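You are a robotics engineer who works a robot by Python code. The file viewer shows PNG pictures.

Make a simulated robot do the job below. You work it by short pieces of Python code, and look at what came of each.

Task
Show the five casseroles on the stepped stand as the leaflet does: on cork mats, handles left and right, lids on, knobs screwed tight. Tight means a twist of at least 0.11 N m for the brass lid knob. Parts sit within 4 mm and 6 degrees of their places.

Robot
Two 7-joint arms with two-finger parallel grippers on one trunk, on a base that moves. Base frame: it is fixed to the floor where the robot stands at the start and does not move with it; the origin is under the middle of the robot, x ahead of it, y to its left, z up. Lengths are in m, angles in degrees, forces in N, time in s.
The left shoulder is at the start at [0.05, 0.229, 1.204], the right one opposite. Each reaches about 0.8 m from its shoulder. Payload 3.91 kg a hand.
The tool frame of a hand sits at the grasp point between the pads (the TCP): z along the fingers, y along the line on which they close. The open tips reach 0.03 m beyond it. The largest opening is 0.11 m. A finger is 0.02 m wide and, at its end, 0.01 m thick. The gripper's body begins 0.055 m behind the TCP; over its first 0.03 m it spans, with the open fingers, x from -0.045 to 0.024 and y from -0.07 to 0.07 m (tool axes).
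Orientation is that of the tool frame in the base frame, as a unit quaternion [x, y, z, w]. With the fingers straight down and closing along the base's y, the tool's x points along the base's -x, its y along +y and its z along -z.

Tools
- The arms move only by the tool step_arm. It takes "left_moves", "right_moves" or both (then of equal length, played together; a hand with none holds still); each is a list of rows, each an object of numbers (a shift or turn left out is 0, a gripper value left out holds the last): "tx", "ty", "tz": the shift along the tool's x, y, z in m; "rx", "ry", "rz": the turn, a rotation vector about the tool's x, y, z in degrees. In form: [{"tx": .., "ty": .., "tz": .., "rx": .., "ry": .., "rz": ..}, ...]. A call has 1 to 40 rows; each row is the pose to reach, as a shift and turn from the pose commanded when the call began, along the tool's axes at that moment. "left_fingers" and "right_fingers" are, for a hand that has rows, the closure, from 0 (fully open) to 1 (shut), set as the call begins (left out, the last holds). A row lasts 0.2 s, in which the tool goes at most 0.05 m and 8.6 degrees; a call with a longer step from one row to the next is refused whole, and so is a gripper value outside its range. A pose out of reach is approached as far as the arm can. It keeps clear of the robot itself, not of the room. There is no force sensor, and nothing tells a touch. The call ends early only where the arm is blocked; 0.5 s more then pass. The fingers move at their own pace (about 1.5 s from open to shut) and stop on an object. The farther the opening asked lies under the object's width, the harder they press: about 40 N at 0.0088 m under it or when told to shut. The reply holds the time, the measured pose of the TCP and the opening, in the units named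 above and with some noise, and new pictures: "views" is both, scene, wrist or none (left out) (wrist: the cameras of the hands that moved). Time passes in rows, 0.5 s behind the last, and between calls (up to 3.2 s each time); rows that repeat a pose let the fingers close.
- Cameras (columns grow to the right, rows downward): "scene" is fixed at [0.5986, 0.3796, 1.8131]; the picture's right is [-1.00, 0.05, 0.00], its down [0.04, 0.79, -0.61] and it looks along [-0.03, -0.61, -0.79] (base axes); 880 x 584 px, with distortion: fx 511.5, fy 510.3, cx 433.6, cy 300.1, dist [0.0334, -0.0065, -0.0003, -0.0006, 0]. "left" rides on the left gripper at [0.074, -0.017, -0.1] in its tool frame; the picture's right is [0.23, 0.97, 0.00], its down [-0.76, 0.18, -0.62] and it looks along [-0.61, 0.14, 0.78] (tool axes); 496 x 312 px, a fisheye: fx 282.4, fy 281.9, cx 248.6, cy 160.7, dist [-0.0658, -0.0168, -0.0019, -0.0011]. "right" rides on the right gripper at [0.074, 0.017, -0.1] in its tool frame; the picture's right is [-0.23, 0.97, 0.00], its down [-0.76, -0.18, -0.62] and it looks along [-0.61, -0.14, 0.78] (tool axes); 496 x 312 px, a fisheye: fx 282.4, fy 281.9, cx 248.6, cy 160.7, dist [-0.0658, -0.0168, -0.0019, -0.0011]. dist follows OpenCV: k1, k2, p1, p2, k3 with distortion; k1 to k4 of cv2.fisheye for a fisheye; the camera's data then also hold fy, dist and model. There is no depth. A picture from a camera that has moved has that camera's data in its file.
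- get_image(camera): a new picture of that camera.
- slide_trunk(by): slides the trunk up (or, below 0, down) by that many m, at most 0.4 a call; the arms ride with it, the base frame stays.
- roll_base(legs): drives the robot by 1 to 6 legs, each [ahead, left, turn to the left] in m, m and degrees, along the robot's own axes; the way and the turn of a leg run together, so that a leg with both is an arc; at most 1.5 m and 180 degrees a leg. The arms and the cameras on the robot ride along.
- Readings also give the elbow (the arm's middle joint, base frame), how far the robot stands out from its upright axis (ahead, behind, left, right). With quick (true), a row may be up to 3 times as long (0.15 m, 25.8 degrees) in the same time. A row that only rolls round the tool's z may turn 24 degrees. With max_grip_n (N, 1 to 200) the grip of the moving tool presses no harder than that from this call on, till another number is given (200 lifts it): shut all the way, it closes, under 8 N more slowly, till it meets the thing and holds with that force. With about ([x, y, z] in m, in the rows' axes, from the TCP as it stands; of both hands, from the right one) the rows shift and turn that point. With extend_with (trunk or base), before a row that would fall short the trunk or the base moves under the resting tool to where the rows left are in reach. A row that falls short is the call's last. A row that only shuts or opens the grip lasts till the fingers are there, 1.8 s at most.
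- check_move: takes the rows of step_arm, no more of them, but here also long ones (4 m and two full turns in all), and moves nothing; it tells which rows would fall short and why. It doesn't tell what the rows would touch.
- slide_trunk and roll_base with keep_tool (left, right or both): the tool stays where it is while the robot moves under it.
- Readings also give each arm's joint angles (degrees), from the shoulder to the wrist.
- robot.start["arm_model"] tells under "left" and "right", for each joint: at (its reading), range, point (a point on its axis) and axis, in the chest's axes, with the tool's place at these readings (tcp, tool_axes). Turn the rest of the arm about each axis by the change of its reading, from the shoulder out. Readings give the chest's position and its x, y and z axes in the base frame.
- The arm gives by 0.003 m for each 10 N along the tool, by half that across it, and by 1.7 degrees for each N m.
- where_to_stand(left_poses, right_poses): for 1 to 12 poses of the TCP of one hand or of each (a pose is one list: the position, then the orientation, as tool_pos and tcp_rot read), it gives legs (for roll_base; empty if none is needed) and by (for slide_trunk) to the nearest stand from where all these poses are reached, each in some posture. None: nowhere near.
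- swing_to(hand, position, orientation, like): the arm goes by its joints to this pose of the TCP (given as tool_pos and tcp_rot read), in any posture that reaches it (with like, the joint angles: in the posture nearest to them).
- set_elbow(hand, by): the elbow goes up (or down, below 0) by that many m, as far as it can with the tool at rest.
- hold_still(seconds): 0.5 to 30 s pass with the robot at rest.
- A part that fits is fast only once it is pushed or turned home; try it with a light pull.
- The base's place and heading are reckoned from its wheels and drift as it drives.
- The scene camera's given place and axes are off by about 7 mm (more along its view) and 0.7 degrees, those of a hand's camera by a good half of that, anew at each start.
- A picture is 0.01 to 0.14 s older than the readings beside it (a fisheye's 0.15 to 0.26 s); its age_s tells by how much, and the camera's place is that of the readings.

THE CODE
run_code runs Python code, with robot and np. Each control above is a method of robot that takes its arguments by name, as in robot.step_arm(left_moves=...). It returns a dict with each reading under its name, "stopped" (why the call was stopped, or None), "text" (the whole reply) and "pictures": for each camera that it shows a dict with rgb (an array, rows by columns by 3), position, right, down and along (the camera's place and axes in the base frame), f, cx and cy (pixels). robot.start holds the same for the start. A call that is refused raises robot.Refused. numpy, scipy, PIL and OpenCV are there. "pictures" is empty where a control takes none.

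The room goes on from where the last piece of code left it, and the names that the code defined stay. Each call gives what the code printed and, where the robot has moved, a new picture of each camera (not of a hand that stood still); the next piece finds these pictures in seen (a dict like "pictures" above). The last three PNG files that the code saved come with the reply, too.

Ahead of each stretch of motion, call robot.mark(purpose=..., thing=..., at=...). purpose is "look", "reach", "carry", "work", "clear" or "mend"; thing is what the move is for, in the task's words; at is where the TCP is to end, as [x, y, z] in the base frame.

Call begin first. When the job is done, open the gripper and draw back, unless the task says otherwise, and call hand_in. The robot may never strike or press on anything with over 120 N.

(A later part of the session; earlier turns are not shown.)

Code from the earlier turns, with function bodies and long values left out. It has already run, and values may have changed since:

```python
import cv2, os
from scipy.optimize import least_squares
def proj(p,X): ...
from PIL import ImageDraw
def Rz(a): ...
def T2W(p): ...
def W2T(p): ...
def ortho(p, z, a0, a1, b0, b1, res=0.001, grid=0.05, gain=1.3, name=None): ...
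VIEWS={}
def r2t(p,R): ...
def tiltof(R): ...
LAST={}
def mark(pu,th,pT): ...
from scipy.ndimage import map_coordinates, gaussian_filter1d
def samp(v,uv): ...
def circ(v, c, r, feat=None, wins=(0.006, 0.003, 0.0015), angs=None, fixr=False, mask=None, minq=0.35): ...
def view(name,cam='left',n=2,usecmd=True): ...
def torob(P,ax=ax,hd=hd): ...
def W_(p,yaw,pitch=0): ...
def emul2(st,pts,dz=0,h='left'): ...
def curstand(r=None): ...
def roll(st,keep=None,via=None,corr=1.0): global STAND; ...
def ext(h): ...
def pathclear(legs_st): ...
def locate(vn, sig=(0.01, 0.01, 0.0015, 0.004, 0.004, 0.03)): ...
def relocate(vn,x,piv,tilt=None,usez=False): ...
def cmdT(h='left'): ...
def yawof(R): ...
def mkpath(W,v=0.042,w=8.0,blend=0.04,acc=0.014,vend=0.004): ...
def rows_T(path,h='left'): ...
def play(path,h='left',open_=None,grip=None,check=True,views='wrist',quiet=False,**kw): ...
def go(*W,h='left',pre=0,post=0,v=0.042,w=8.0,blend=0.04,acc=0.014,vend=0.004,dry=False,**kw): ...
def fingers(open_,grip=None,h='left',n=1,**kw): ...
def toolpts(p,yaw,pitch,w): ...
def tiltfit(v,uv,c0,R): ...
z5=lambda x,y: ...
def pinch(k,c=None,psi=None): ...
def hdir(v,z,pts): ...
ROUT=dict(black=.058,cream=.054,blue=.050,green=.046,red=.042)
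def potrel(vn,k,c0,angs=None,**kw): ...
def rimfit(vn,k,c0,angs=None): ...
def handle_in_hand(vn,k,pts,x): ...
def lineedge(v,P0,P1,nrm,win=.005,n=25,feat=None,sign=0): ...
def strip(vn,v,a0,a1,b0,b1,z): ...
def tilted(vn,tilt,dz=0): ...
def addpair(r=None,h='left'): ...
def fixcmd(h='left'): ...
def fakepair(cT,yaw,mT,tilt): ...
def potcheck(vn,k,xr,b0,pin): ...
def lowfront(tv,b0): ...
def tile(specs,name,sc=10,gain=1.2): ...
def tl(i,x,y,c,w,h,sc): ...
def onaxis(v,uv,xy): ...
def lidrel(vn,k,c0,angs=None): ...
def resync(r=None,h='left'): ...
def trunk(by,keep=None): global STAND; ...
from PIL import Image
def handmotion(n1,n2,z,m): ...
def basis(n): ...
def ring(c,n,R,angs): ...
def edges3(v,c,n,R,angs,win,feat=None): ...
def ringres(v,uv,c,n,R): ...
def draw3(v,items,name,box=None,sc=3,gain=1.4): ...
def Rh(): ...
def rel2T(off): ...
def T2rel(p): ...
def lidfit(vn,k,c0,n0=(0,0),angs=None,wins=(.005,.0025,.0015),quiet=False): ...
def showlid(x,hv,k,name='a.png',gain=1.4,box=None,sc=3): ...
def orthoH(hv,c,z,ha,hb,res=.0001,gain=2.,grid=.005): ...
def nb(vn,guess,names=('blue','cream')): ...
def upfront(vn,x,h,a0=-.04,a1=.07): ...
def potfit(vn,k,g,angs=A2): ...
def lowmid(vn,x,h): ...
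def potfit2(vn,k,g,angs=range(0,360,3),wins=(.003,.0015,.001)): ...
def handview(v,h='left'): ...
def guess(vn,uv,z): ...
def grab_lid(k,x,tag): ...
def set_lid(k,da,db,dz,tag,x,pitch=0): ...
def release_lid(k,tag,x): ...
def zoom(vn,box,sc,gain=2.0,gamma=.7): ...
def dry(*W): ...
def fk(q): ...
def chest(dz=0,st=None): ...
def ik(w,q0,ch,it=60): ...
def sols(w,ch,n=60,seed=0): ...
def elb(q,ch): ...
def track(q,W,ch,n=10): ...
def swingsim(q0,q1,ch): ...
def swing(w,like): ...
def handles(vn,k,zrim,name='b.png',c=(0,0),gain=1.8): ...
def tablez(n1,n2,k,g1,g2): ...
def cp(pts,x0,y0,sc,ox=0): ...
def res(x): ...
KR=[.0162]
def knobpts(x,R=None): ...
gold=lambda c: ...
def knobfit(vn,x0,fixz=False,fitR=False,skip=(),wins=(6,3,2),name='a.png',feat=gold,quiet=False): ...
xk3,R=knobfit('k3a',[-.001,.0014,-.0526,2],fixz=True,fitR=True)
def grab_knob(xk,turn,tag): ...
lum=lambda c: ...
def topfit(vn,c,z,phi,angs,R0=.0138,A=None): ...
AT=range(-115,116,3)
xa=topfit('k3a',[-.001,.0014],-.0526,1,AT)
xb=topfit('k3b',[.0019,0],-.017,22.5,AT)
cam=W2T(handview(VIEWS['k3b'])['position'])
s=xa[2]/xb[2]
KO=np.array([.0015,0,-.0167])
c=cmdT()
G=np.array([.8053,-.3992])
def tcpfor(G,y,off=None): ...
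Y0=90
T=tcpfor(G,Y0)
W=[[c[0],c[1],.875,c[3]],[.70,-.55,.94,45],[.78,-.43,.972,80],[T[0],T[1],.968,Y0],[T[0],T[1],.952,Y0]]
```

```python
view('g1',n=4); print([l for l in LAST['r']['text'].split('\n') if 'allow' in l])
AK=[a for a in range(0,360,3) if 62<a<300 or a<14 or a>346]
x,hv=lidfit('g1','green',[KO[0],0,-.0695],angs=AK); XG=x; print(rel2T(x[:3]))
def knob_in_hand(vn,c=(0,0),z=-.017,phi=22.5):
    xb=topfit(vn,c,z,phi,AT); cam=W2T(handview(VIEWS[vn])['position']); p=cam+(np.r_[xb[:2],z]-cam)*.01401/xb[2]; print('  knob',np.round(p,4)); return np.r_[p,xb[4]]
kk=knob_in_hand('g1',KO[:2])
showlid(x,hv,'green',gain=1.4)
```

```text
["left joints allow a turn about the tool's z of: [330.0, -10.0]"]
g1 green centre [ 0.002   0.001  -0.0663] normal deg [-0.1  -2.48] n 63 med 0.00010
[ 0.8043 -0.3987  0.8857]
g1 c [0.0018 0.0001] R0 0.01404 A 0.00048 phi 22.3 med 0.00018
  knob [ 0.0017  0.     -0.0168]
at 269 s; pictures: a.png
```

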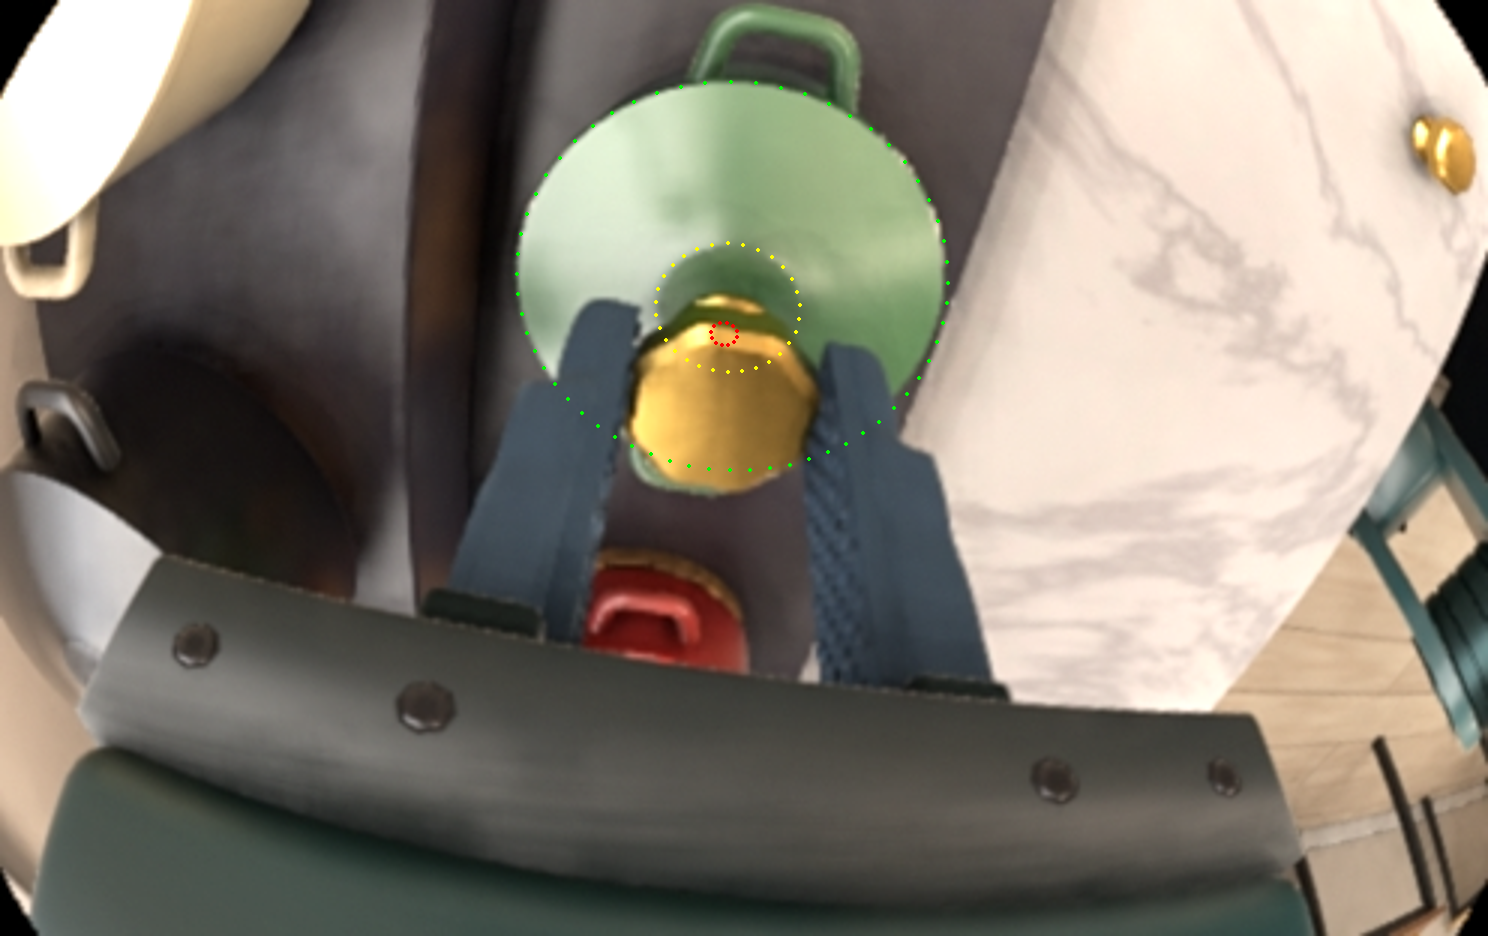

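```python
AK=list(range(62,300,3))
def lidfit0(vn,k,c0,angs=AK,wins=(.005,.002,.001),quiet=False):
    hv=handview(VIEWS[vn]); R=ROUT[k]+.0005; x=np.array(c0[:3],float)
    for win in wins:
        uv=edges3(hv,x,[0,0,1],R,angs,win); o=least_squares(lambda x:ringres(hv,uv,x,[0,0,1],R),x,loss='cauchy',f_scale=.0002,x_scale=.001); x=o.x
    if not quiet: print(vn,k,'centre',np.round(x,4),'n',(abs(o.fun)<.0004).sum(),'med %.5f'%np.median(abs(o.fun)))
    return np.r_[x,0,0],hv
XG,hv=lidfit0('g1','green',[.002,.001,-.068]); showlid(XG,hv,'green',gain=1.2,box=(160,0,330,170),sc=6)
for vn,k,g in (('lg6','green',[0,0,-.0412]),('lk15','black',[0,0,-.056]),('lc6','cream',[0,0,-.0412]),('lr7','red',[0,0,-.0412]),('lb7','blue',[.003,.002,-.0428])): lidfit0(vn,k,g)
f=circ(hv,XG[:3]+[0,0,.0085],.014,None,wins=(.002,.001),angs=range(115,246,5),fixr=True); print('boss',f['c'],f['n'])
print(r2t(*VIEWS['g1']['read'])[0],tiltof(r2t(*VIEWS['g1']['read'])[1]))
```

```text
g1 green centre [ 0.0023  0.0009 -0.0689] n 65 med 0.00009
lg6 green centre [ 0.0005  0.0001 -0.0413] n 76 med 0.00005
lk15 black centre [-0.0005  0.0004 -0.0562] n 68 med 0.00011
lc6 cream centre [ 0.0005  0.0001 -0.0412] n 80 med 0.00009
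lr7 red centre [-0.0007  0.0002 -0.0414] n 77 med 0.00008
lb7 blue centre [ 0.0028  0.0018 -0.0428] n 74 med 0.00007
boss [ 0.0024  0.0009 -0.0604] 22
[ 0.8058 -0.3999  0.9506] [0.0967 0.0421]
at 269 s; pictures: a.png
```

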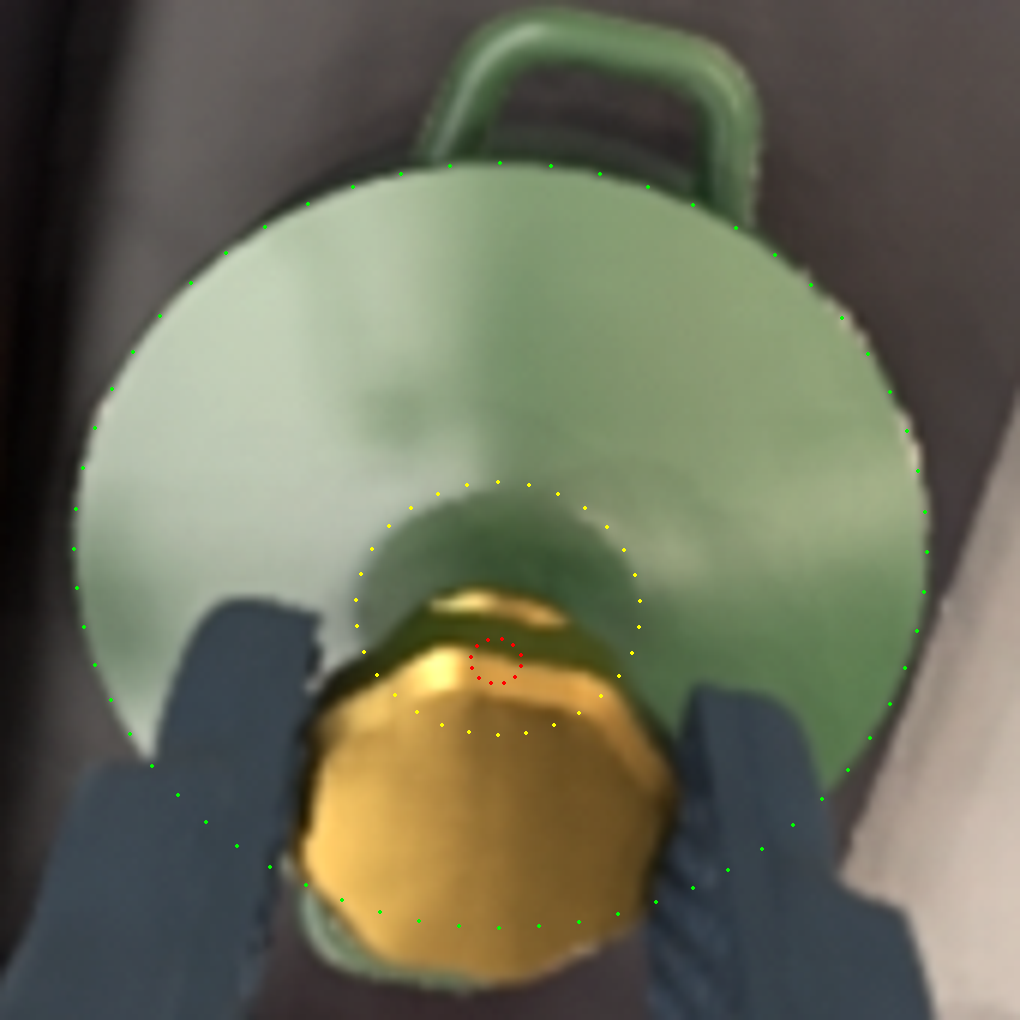

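```python
KO=np.array([.0016,0,-.0167]); c=cmdT(); P=np.r_[rel2T([XG[0]-KO[0],XG[1]-.0002,-.0115]),90]; mark('carry','brass lid knob',P)
go(np.r_[P[:2],c[2]-.004,90],P,post=2,v=.004,acc=.004,vend=.002,blend=.002)
def state(vn,k,g,n=2,pic=True):
    view(vn,n=n); x,hv=lidfit0(vn,k,g,quiet=True,wins=(.004,.002,.001)); xb=topfit_q(vn)
    print(vn,'yaw %.0f'%cmdT()[3],'lid',np.round(x[:3]*1000,1),'knob',np.round(xb[:3]*1000,1),'phi %.1f'%xb[3],'| knob top above lid edge %.1f'%((xb[2]-x[2])*1000))
    if pic: showlid(x,hv,k,gain=1.2)
    return x
import io,contextlib
def topfit_q(vn):
    with contextlib.redirect_stdout(io.StringIO()): return knob_in_hand(vn,KO[:2],KO[2])
XG=state('g2','green',[.0016,0,-.058])
```

```text
t 270.6 stop None | meas [ 0.8053 -0.3996  0.9408] yaw 89.76 tilt [0.16 0.03] | cmd [ 0.8046 -0.4     0.9405 90.    ] | d(mm) [0.7 0.3 0.3] | w 0.0306 
   q [74.6, 55.5, -87.8, 98.4, 79.6, -80.8, 162.2] elbow [ 0.6967 -0.1229  1.1812] chest z 1.2315
g2 yaw 90 lid [  1.9   0.5 -56.6] knob [  1.6   0.  -16.8] phi 22.8 | knob top above lid edge 39.7
at 271 s; pictures: scene, left, a.png
```

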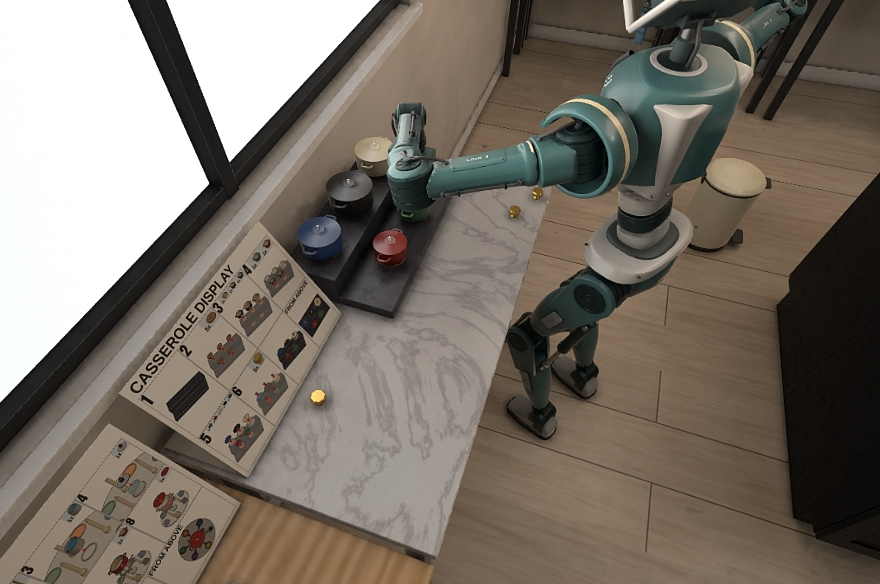

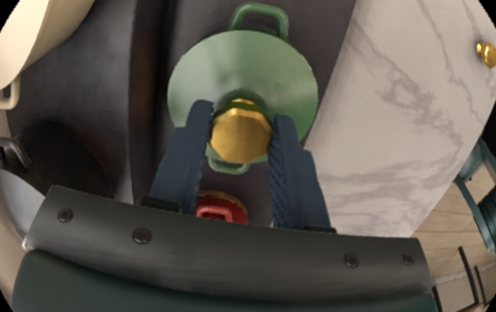

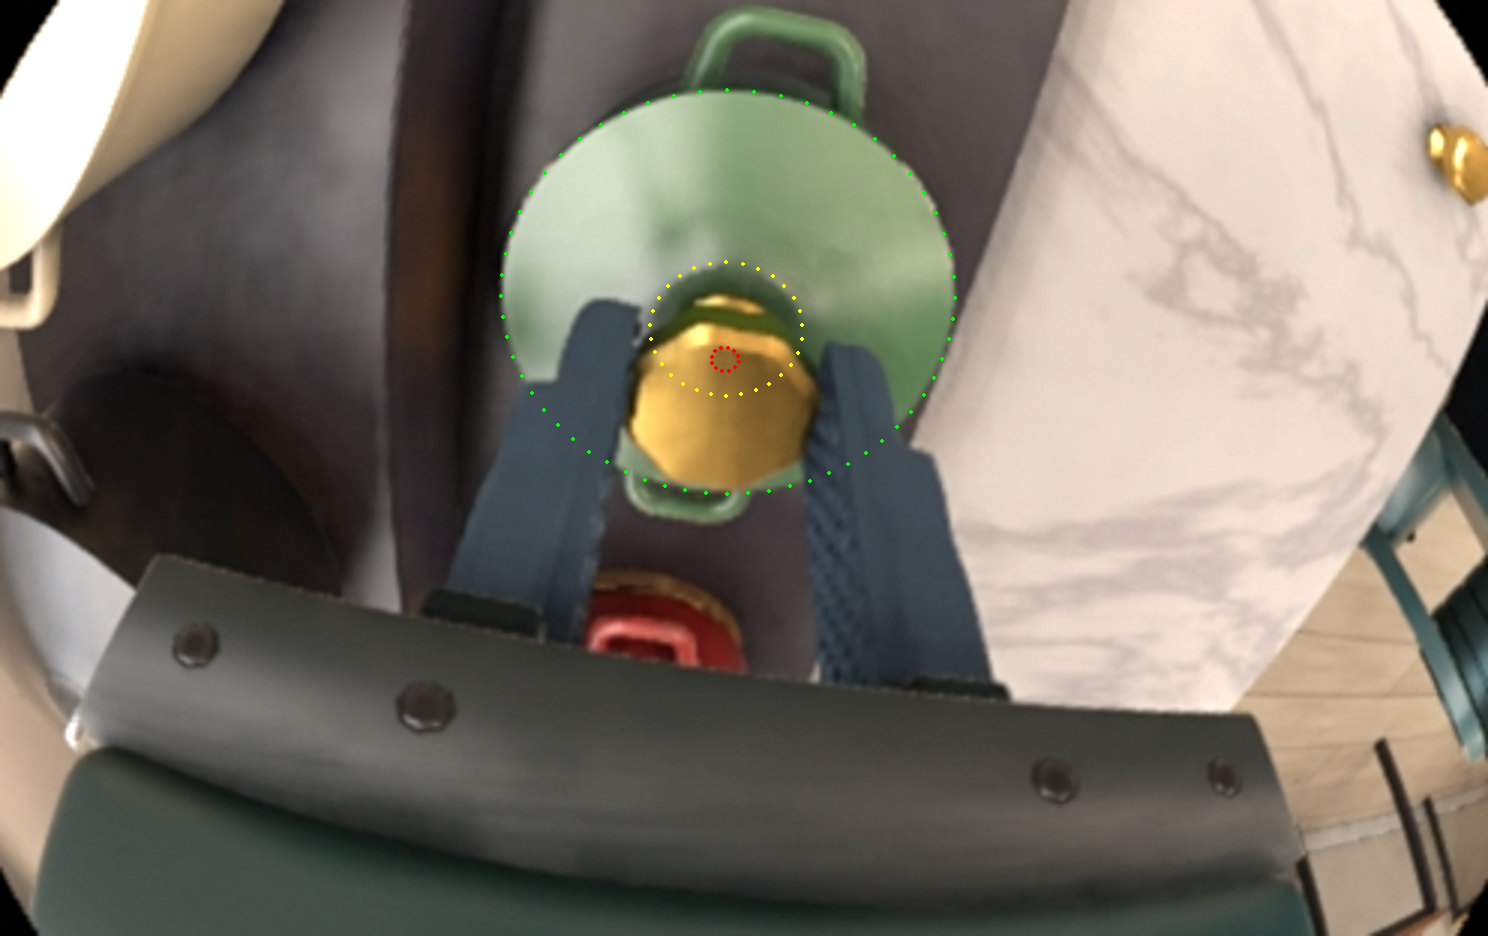

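```python
c=cmdT(); P=np.r_[c[0]-.0002,c[1]+.0002,c[2]-.004,90]; mark('work','brass lid knob',P)
go(P,post=2,v=.003,acc=.003,vend=.002)
XG=state('g3','green',[.0016,0,-.054])
```

```text
t 271.5 stop None | meas [ 0.8045 -0.3994  0.9388] yaw 89.86 tilt [ 0.29 -0.19] | cmd [ 0.8044 -0.3998  0.9365 90.    ] | d(mm) [0.1 0.3 2.3] | w 0.0306 
   q [74.3, 55.6, -87.8, 98.4, 79.5, -80.4, 162.1] elbow [ 0.6951 -0.1249  1.1816] chest z 1.2316
g3 yaw 90 lid [  1.5   0.2 -54.2] knob [  1.5  -0.  -16.7] phi 22.8 | knob top above lid edge 37.5
at 272 s; pictures: scene, a.png
```

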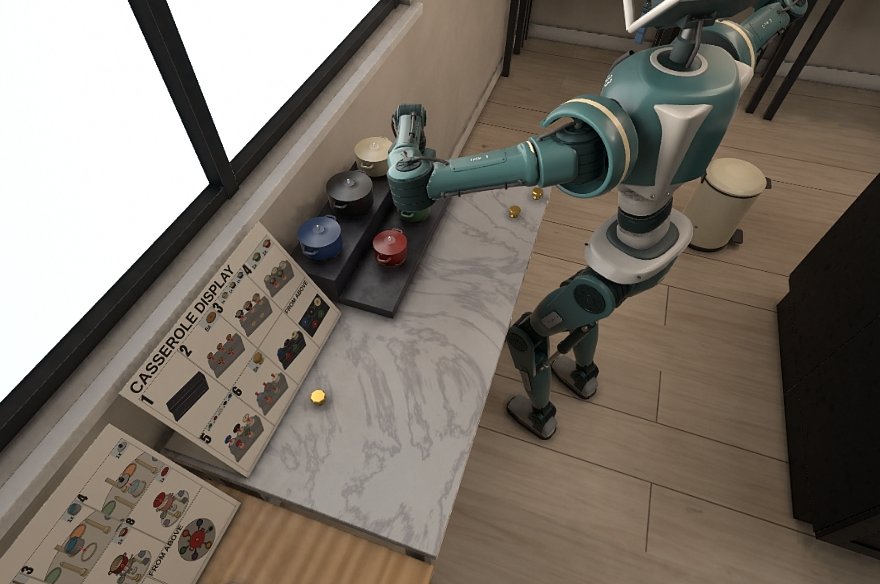

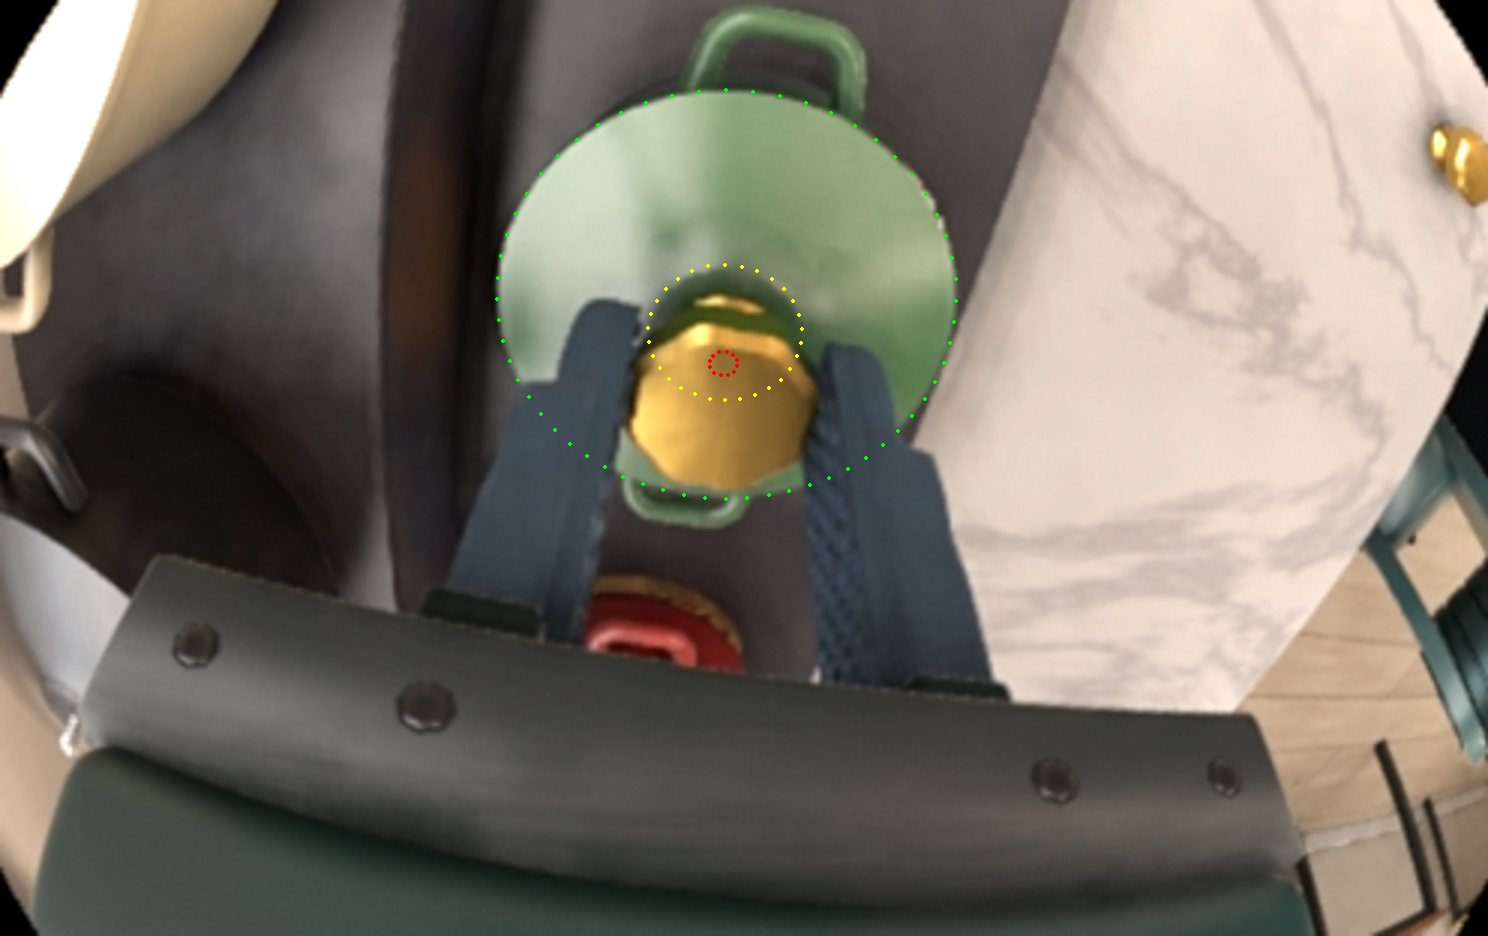

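```python
def hang(vn,k,x,name='b.png',yaw=None,gain=1.6):
    hv=handview(VIEWS[vn]); yaw=cmdT()[3] if yaw is None else yaw; z=x[2]-.0105; rr=np.arange(ROUT[k]-.002,ROUT[k]+.024,.0001); out=[]; ims=[]
    for w in (90,-90):
        u=Rz(np.radians(w-yaw))@[1,0,0]; v=Rz(np.radians(w-yaw))@[0,1,0]; t=np.arange(-.03,.03,.0001)
        P=np.r_[x[:2],z]+rr[:,None,None]*u+t[None,:,None]*v; uv=proj(hv,T2W(P.reshape(-1,3))).astype(np.float32).reshape(len(rr),len(t),2)
        im=cv2.remap(VIEWS[vn]['f32'].astype(np.float32),uv[...,0],uv[...,1],cv2.INTER_CUBIC); ims.append(im)
        g=cv2.GaussianBlur(im,(0,0),3); g=np.linalg.norm(np.gradient(g,axis=1),axis=2)[90:190]; best=[]
        for s in range(-90,91):
            c=len(t)//2+s; L=g[:,c-200:c][:,::-1]; R_=g[:,c+1:c+201]; L=L-L.mean(); R_=R_-R_.mean(); best.append((L*R_).sum()/np.sqrt((L*L).sum()*(R_*R_).sum()+1e-9))
        i=int(np.argmax(best)); out.append((round(float(np.degrees((i-90)*.0001/(ROUT[k]+.012))),1),round(float(best[i]),2)))
    print('   handles (deg, quality)',out)
    if name:
        im=Image.fromarray(np.clip(np.vstack(ims)*gain,0,255).astype(np.uint8)); d=ImageDraw.Draw(im); d.line([(300,0),(300,im.height)],fill=(255,255,0)); im.save(name)
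    return out
def turn(G,y1,z1,step=22.5,post=1,**kw):
    c=cmdT(); n=int(np.ceil(abs(y1-c[3])/step-1e-6)); pth=[]
    for i in range(1,n+1):
        y=c[3]+(y1-c[3])*i/n; pth.append(np.r_[tcpfor(G,y),c[2]+(z1-c[2])*i/n,y,0])
    pth=np.array(pth+[pth[-1]]*post)
    try: return play(pth,**kw)
    except robot.Refused as e:
        print('refused:',e); return play(pth,quick=True,**kw)
hang('g3','green',XG)
GA=rel2T(KO)[:2]; mark('work','brass lid knob',cmdT())
turn(GA,0,cmdT()[2]-.0005)
XG=state('g4','green',XG); hang('g4','green',XG)
```

```text
handles (deg, quality) [(1.0, 0.6), (-0.3, 0.58)]
t 272.9 stop None | meas [ 0.8025 -0.3991  0.9361] yaw -0.04 tilt [ 0.02 -0.11] | cmd [ 0.8028 -0.3982  0.936   0.    ] | d(mm) [-0.3 -0.9  0.1] | w 0.0306 
   q [77.3, 55.7, -92.2, 98.6, 80.9, -78.5, 72.6] elbow [ 0.7001 -0.1242  1.1893] chest z 1.2334
g4 yaw 0 lid [  1.7   0.1 -54.6] knob [  1.1  -0.1 -16.1] phi 22.5 | knob top above lid edge 38.4
   handles (deg, quality) [(-1.4, 0.59), (2.0, 0.55)]
at 273 s; pictures: scene, left, a.png, b.png
```

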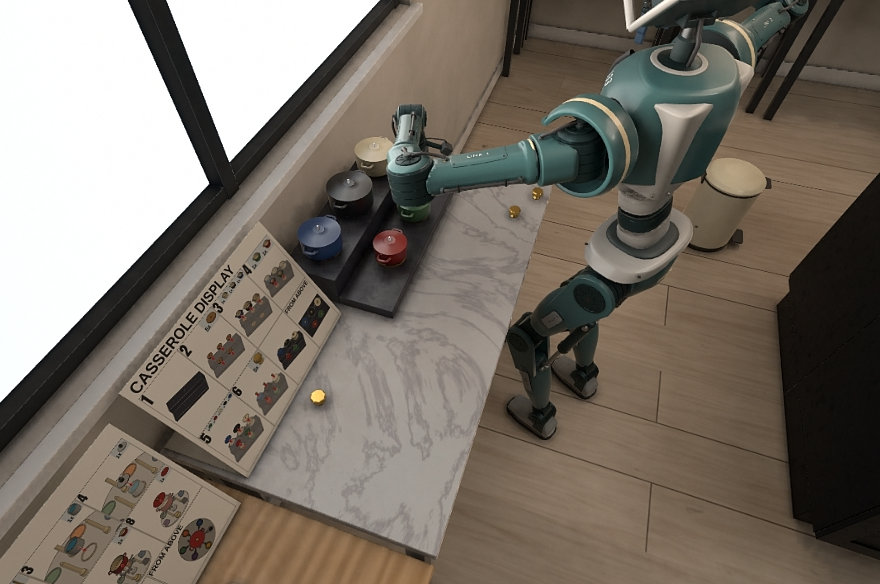

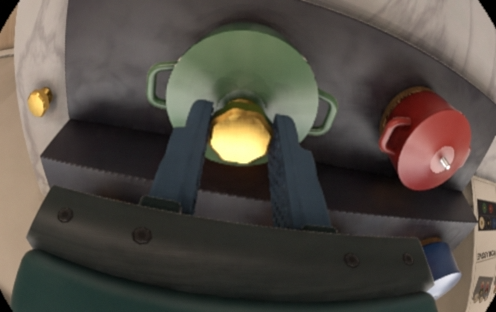

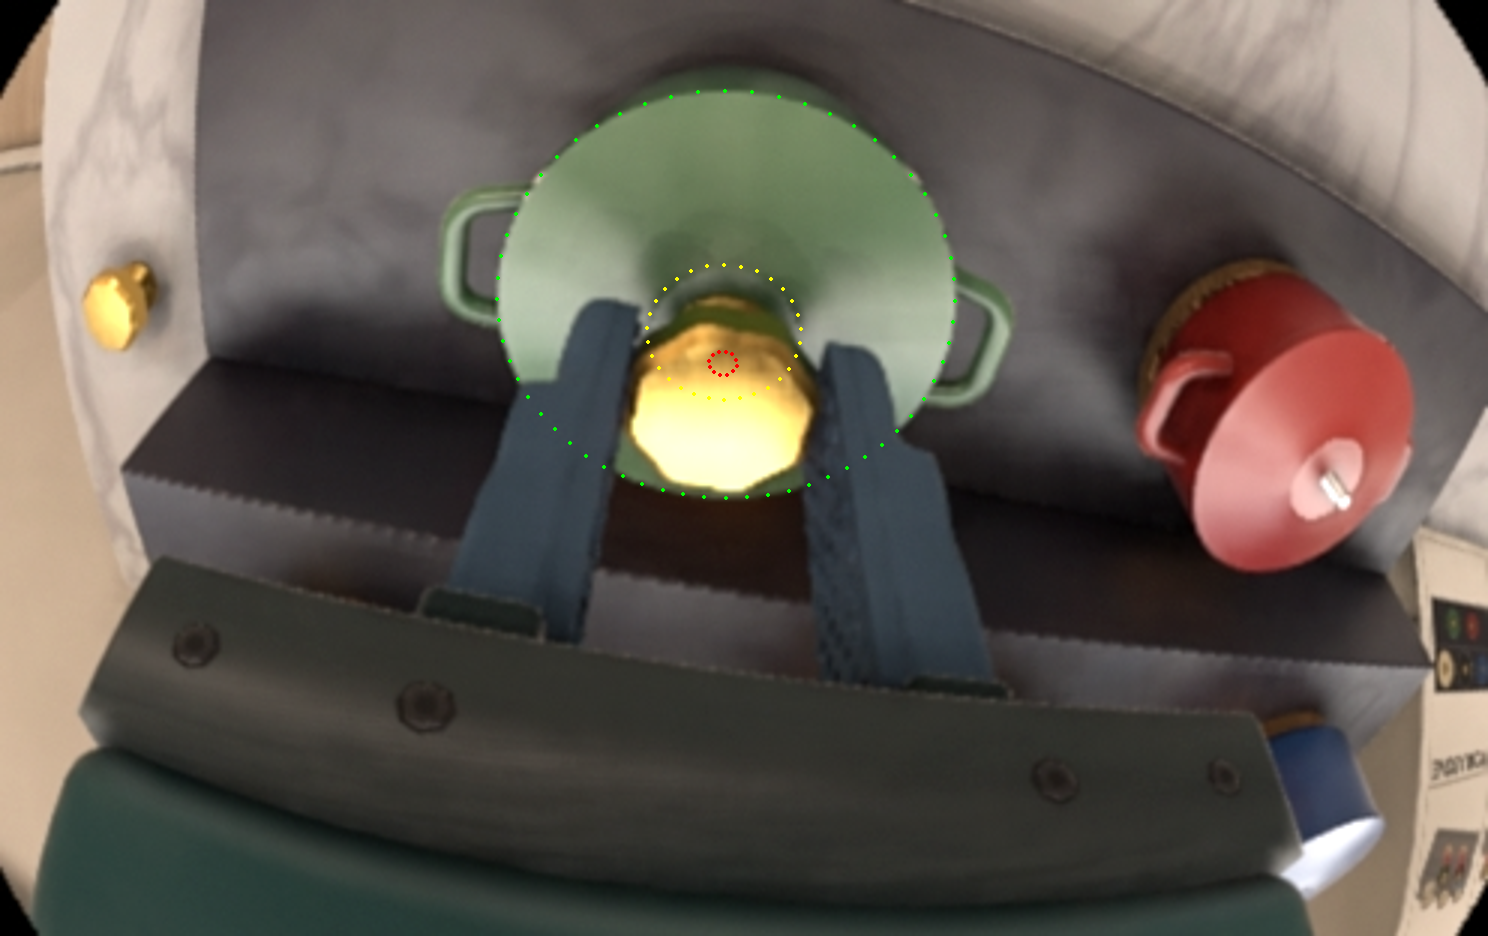

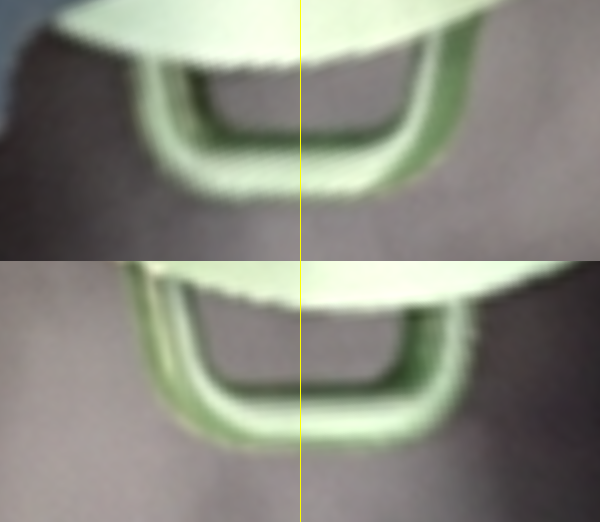

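```python
turn(GA,-90,cmdT()[2]-.0015)
XG=state('g5','green',XG); h=hang('g5','green',XG)
if abs(np.mean([a for a,_ in h]))<3:
    turn(GA,-180,cmdT()[2]-.0004)
    XG=state('g6','green',XG); h=hang('g6','green',XG,'c.png')
```

```text
t 274.2 stop None | meas [ 0.8036 -0.3969  0.9374] yaw -90.39 tilt [-0.06 -0.1 ] | cmd [  0.8044  -0.3966   0.9345 -90.    ] | d(mm) [-0.7 -0.3  2.9] | w 0.0306 
   q [80.6, 55.7, -96.7, 98.4, 82.6, -76.4, -17.9] elbow [ 0.6952 -0.1254  1.1974] chest z 1.2333
g5 yaw -90 lid [  1.6   0.2 -54.1] knob [  1.6  -0.  -16.8] phi 23.4 | knob top above lid edge 37.4
   handles (deg, quality) [(-0.4, 0.48), (-0.8, 0.64)]
t 275.4 stop None | meas [ 0.8031 -0.3989  0.9364] yaw 179.96 tilt [0. 0.] | cmd [   0.806    -0.3982    0.9341 -180.    ] | d(mm) [-2.9 -0.8  2.3] | w 0.0306 
   q [82.4, 55.3, -98.9, 98.1, 83.4, -75.6, -107.5] elbow [ 0.7019 -0.1237  1.2025] chest z 1.2317
g6 yaw -180 lid [  1.6   0.1 -54.3] knob [  1.4  -0.  -16.5] phi 22.3 | knob top above lid edge 37.7
   handles (deg, quality) [(-0.3, 0.67), (-0.2, 0.53)]
at 275 s; pictures: scene, left, b.png, a.png, c.png
```

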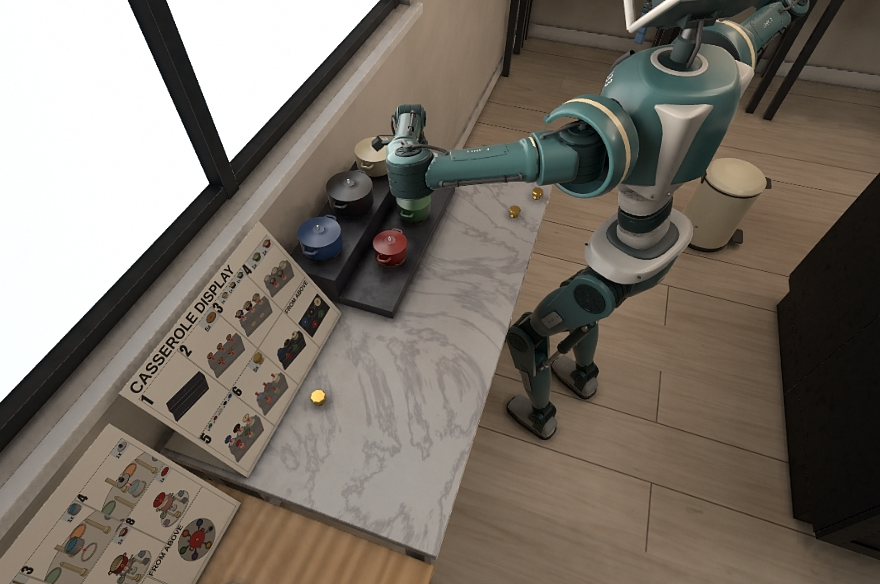

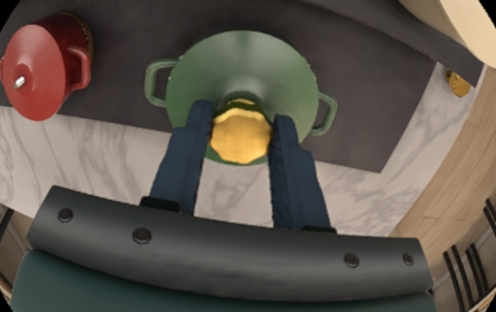

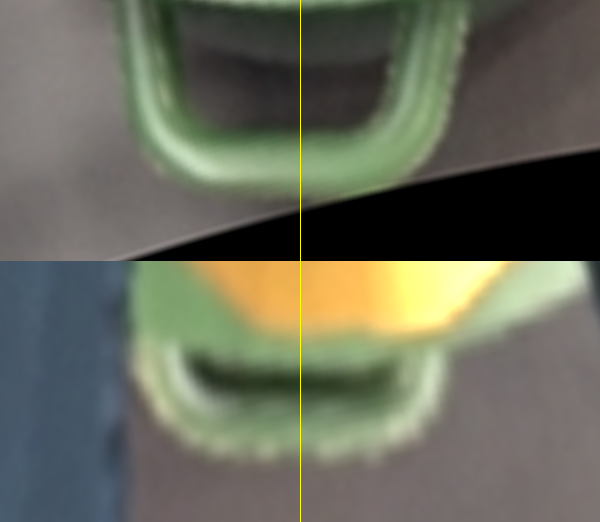

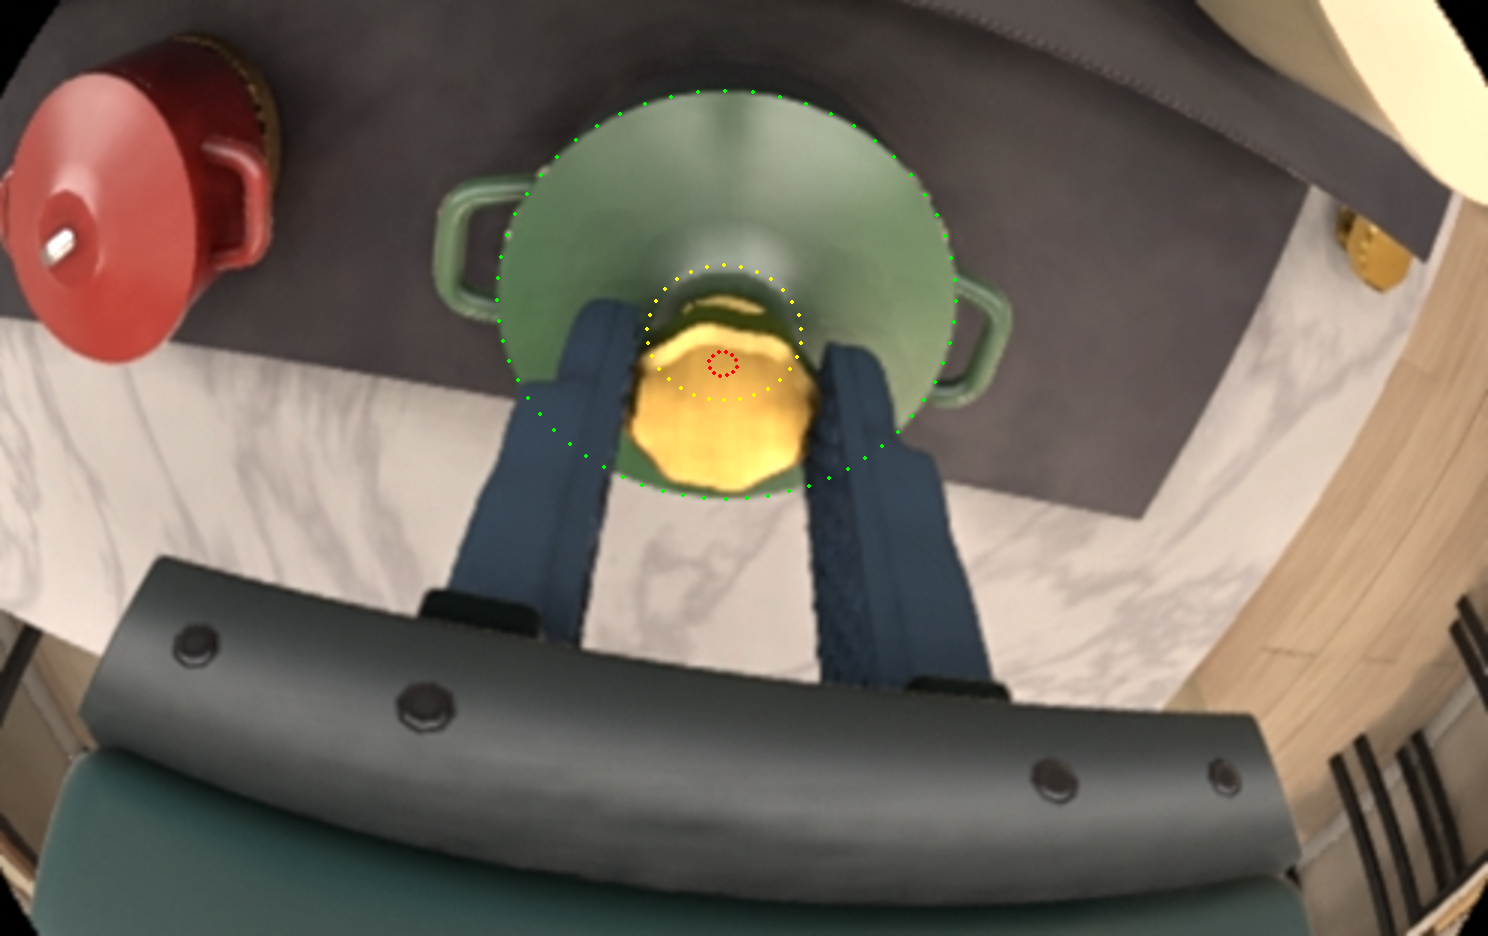

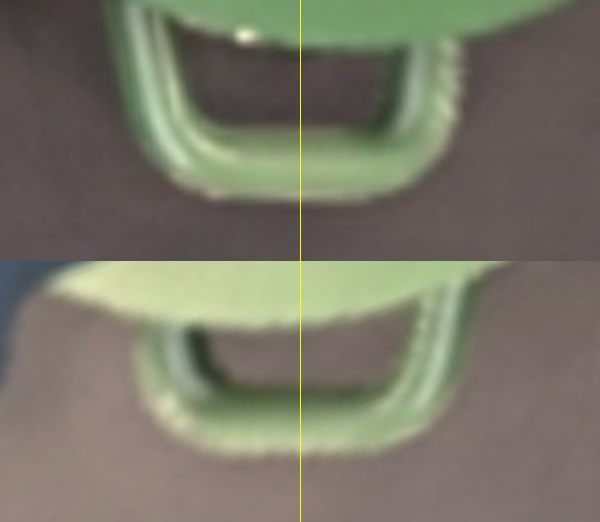

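```python
turn(GA,-236,cmdT()[2]-.0003)
XG=state('g7','green',XG); h=hang('g7','green',XG,None)
c=cmdT(); go([c[0],c[1],c[2]+.0058,c[3]],post=2,v=.004,acc=.003,vend=.002)
XG2=state('g8','green',XG); h=hang('g8','green',XG2,None)
Image.fromarray(np.hstack([zoom('g7',(160,10,330,180),4,1.3,1),zoom('g8',(160,10,330,180),4,1.3,1)])).save('b.png')
```

```text
t 276.5 stop None | meas [ 0.8031 -0.3994  0.9363] yaw 123.82 tilt [-0.14 -0.08] | cmd [   0.8053   -0.3995    0.9338 -236.    ] | d(mm) [-2.2  0.1  2.5] | w 0.0306 
   q [83.3, 55.1, -100.3, 97.9, 84.1, -74.9, -163.6] elbow [ 0.699  -0.1275  1.2041] chest z 1.2328
g7 yaw -236 lid [  1.7   0.1 -54.1] knob [  2.   -0.  -16.4] phi 21.9 | knob top above lid edge 37.7
   handles (deg, quality) [(1.0, 0.39), (-1.2, 0.72)]
t 277.5 stop None | meas [ 0.805  -0.3995  0.9397] yaw 124.15 tilt [-0.28 -0.16] | cmd [   0.8053   -0.3995    0.9396 -236.    ] | d(mm) [-0.3 -0.1  0.1] | w 0.0306 
   q [83.4, 55.2, -100.0, 98.1, 84.1, -75.2, -163.2] elbow [ 0.6993 -0.1269  1.2061] chest z 1.2322
g8 yaw -236 lid [  1.7   0.1 -54.2] knob [  1.9  -0.  -16.3] phi 22.9 | knob top above lid edge 37.9
   handles (deg, quality) [(0.9, 0.29), (0.2, 0.77)]
at 278 s; pictures: scene, left, a.png, b.png
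```

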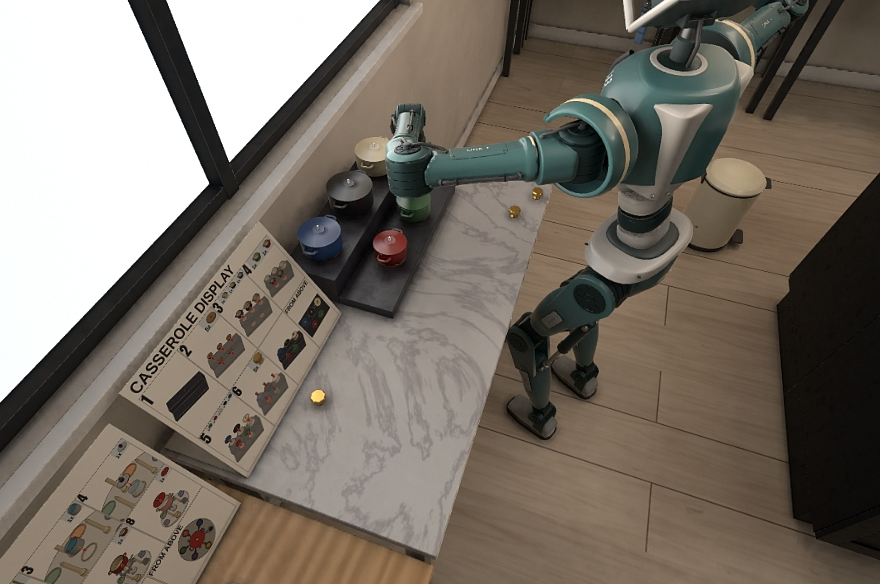

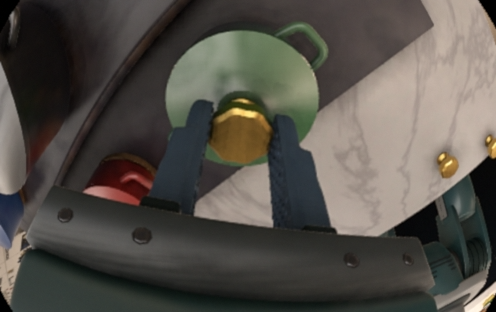

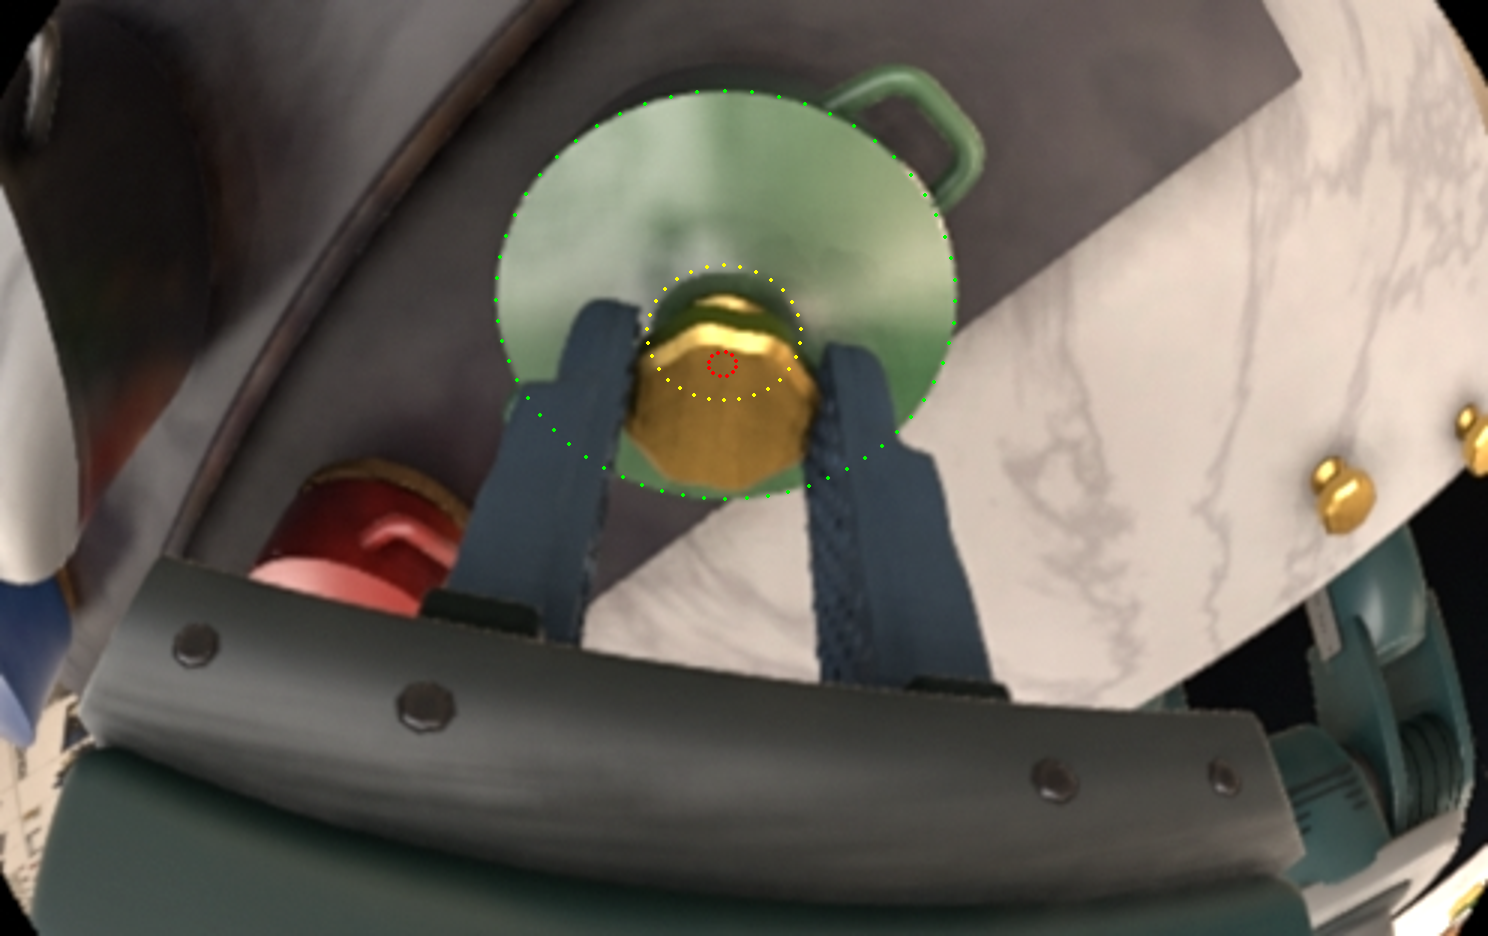

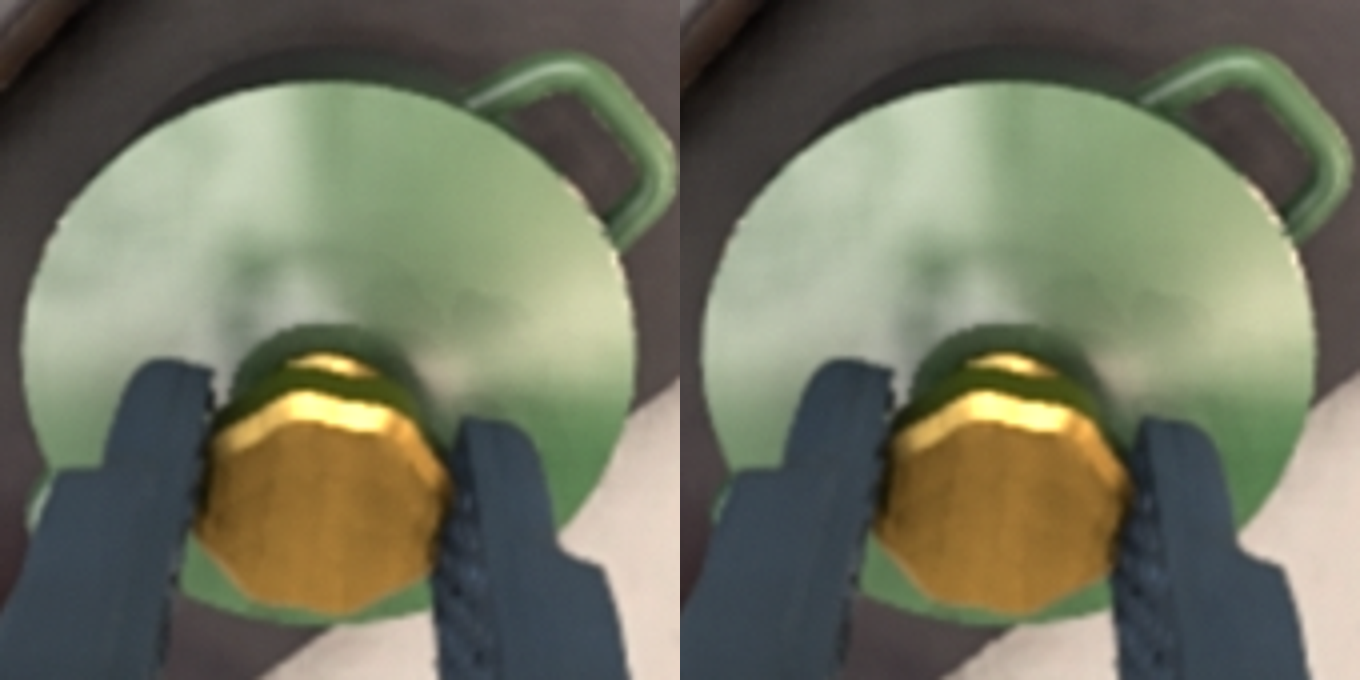

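```python
def edge_r(vn,k,x,angs):
    hv=handview(VIEWS[vn]); uv=edges3(hv,x[:3],[0,0,1],ROUT[k]+.0005,angs,.001); return np.median(ringres(hv,uv,x[:3],[0,0,1],ROUT[k]+.0005))
for vn in ('g2','g3','g4','g5','g6','g7','g8'):
    xx=np.array([.0016,.0001,-.0542]); hv=handview(VIEWS[vn])
    v=VIEWS[vn]['f32']; col=v[150:172,236:246].mean(1); gg=np.linalg.norm(gaussian_filter1d(col,.8,axis=0,order=1),axis=1)
    print(vn,'left %.2f right %.2f near %.2f'%tuple(edge_r(vn,'green',xx,a)*1000 if vn!='g2' else 0 for a in (range(70,125,2),range(240,295,2),range(160,201,2))),'knob far edge row %.2f'%(150+(gg[8:17]**3*np.arange(8,17)).sum()/(gg[8:17]**3).sum()))
m=np.zeros((312,496),np.uint8); m[20:200,340:470]=1
handmotion('g7','g8',-.135,m)
```

```text
g2 left 0.00 right 0.00 near 0.00 knob far edge row 163.22
g3 left 0.06 right -0.07 near 0.04 knob far edge row 163.15
g4 left -0.14 right -0.11 near -0.03 knob far edge row 163.08
g5 left 0.08 right 0.05 near -0.04 knob far edge row 162.93
g6 left 0.01 right -0.01 near -0.08 knob far edge row 163.61
g7 left -0.02 right 0.09 near -0.12 knob far edge row 162.95
g8 left -0.09 right 0.06 near -0.11 knob far edge row 163.05
hand motion mm [ 0.2 -0.1  1.1] deg [ 0.06 -0.03 -1.  ] 0.1298773305952352 69
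at 278 s; pictures: none, as the robot has not moved
```

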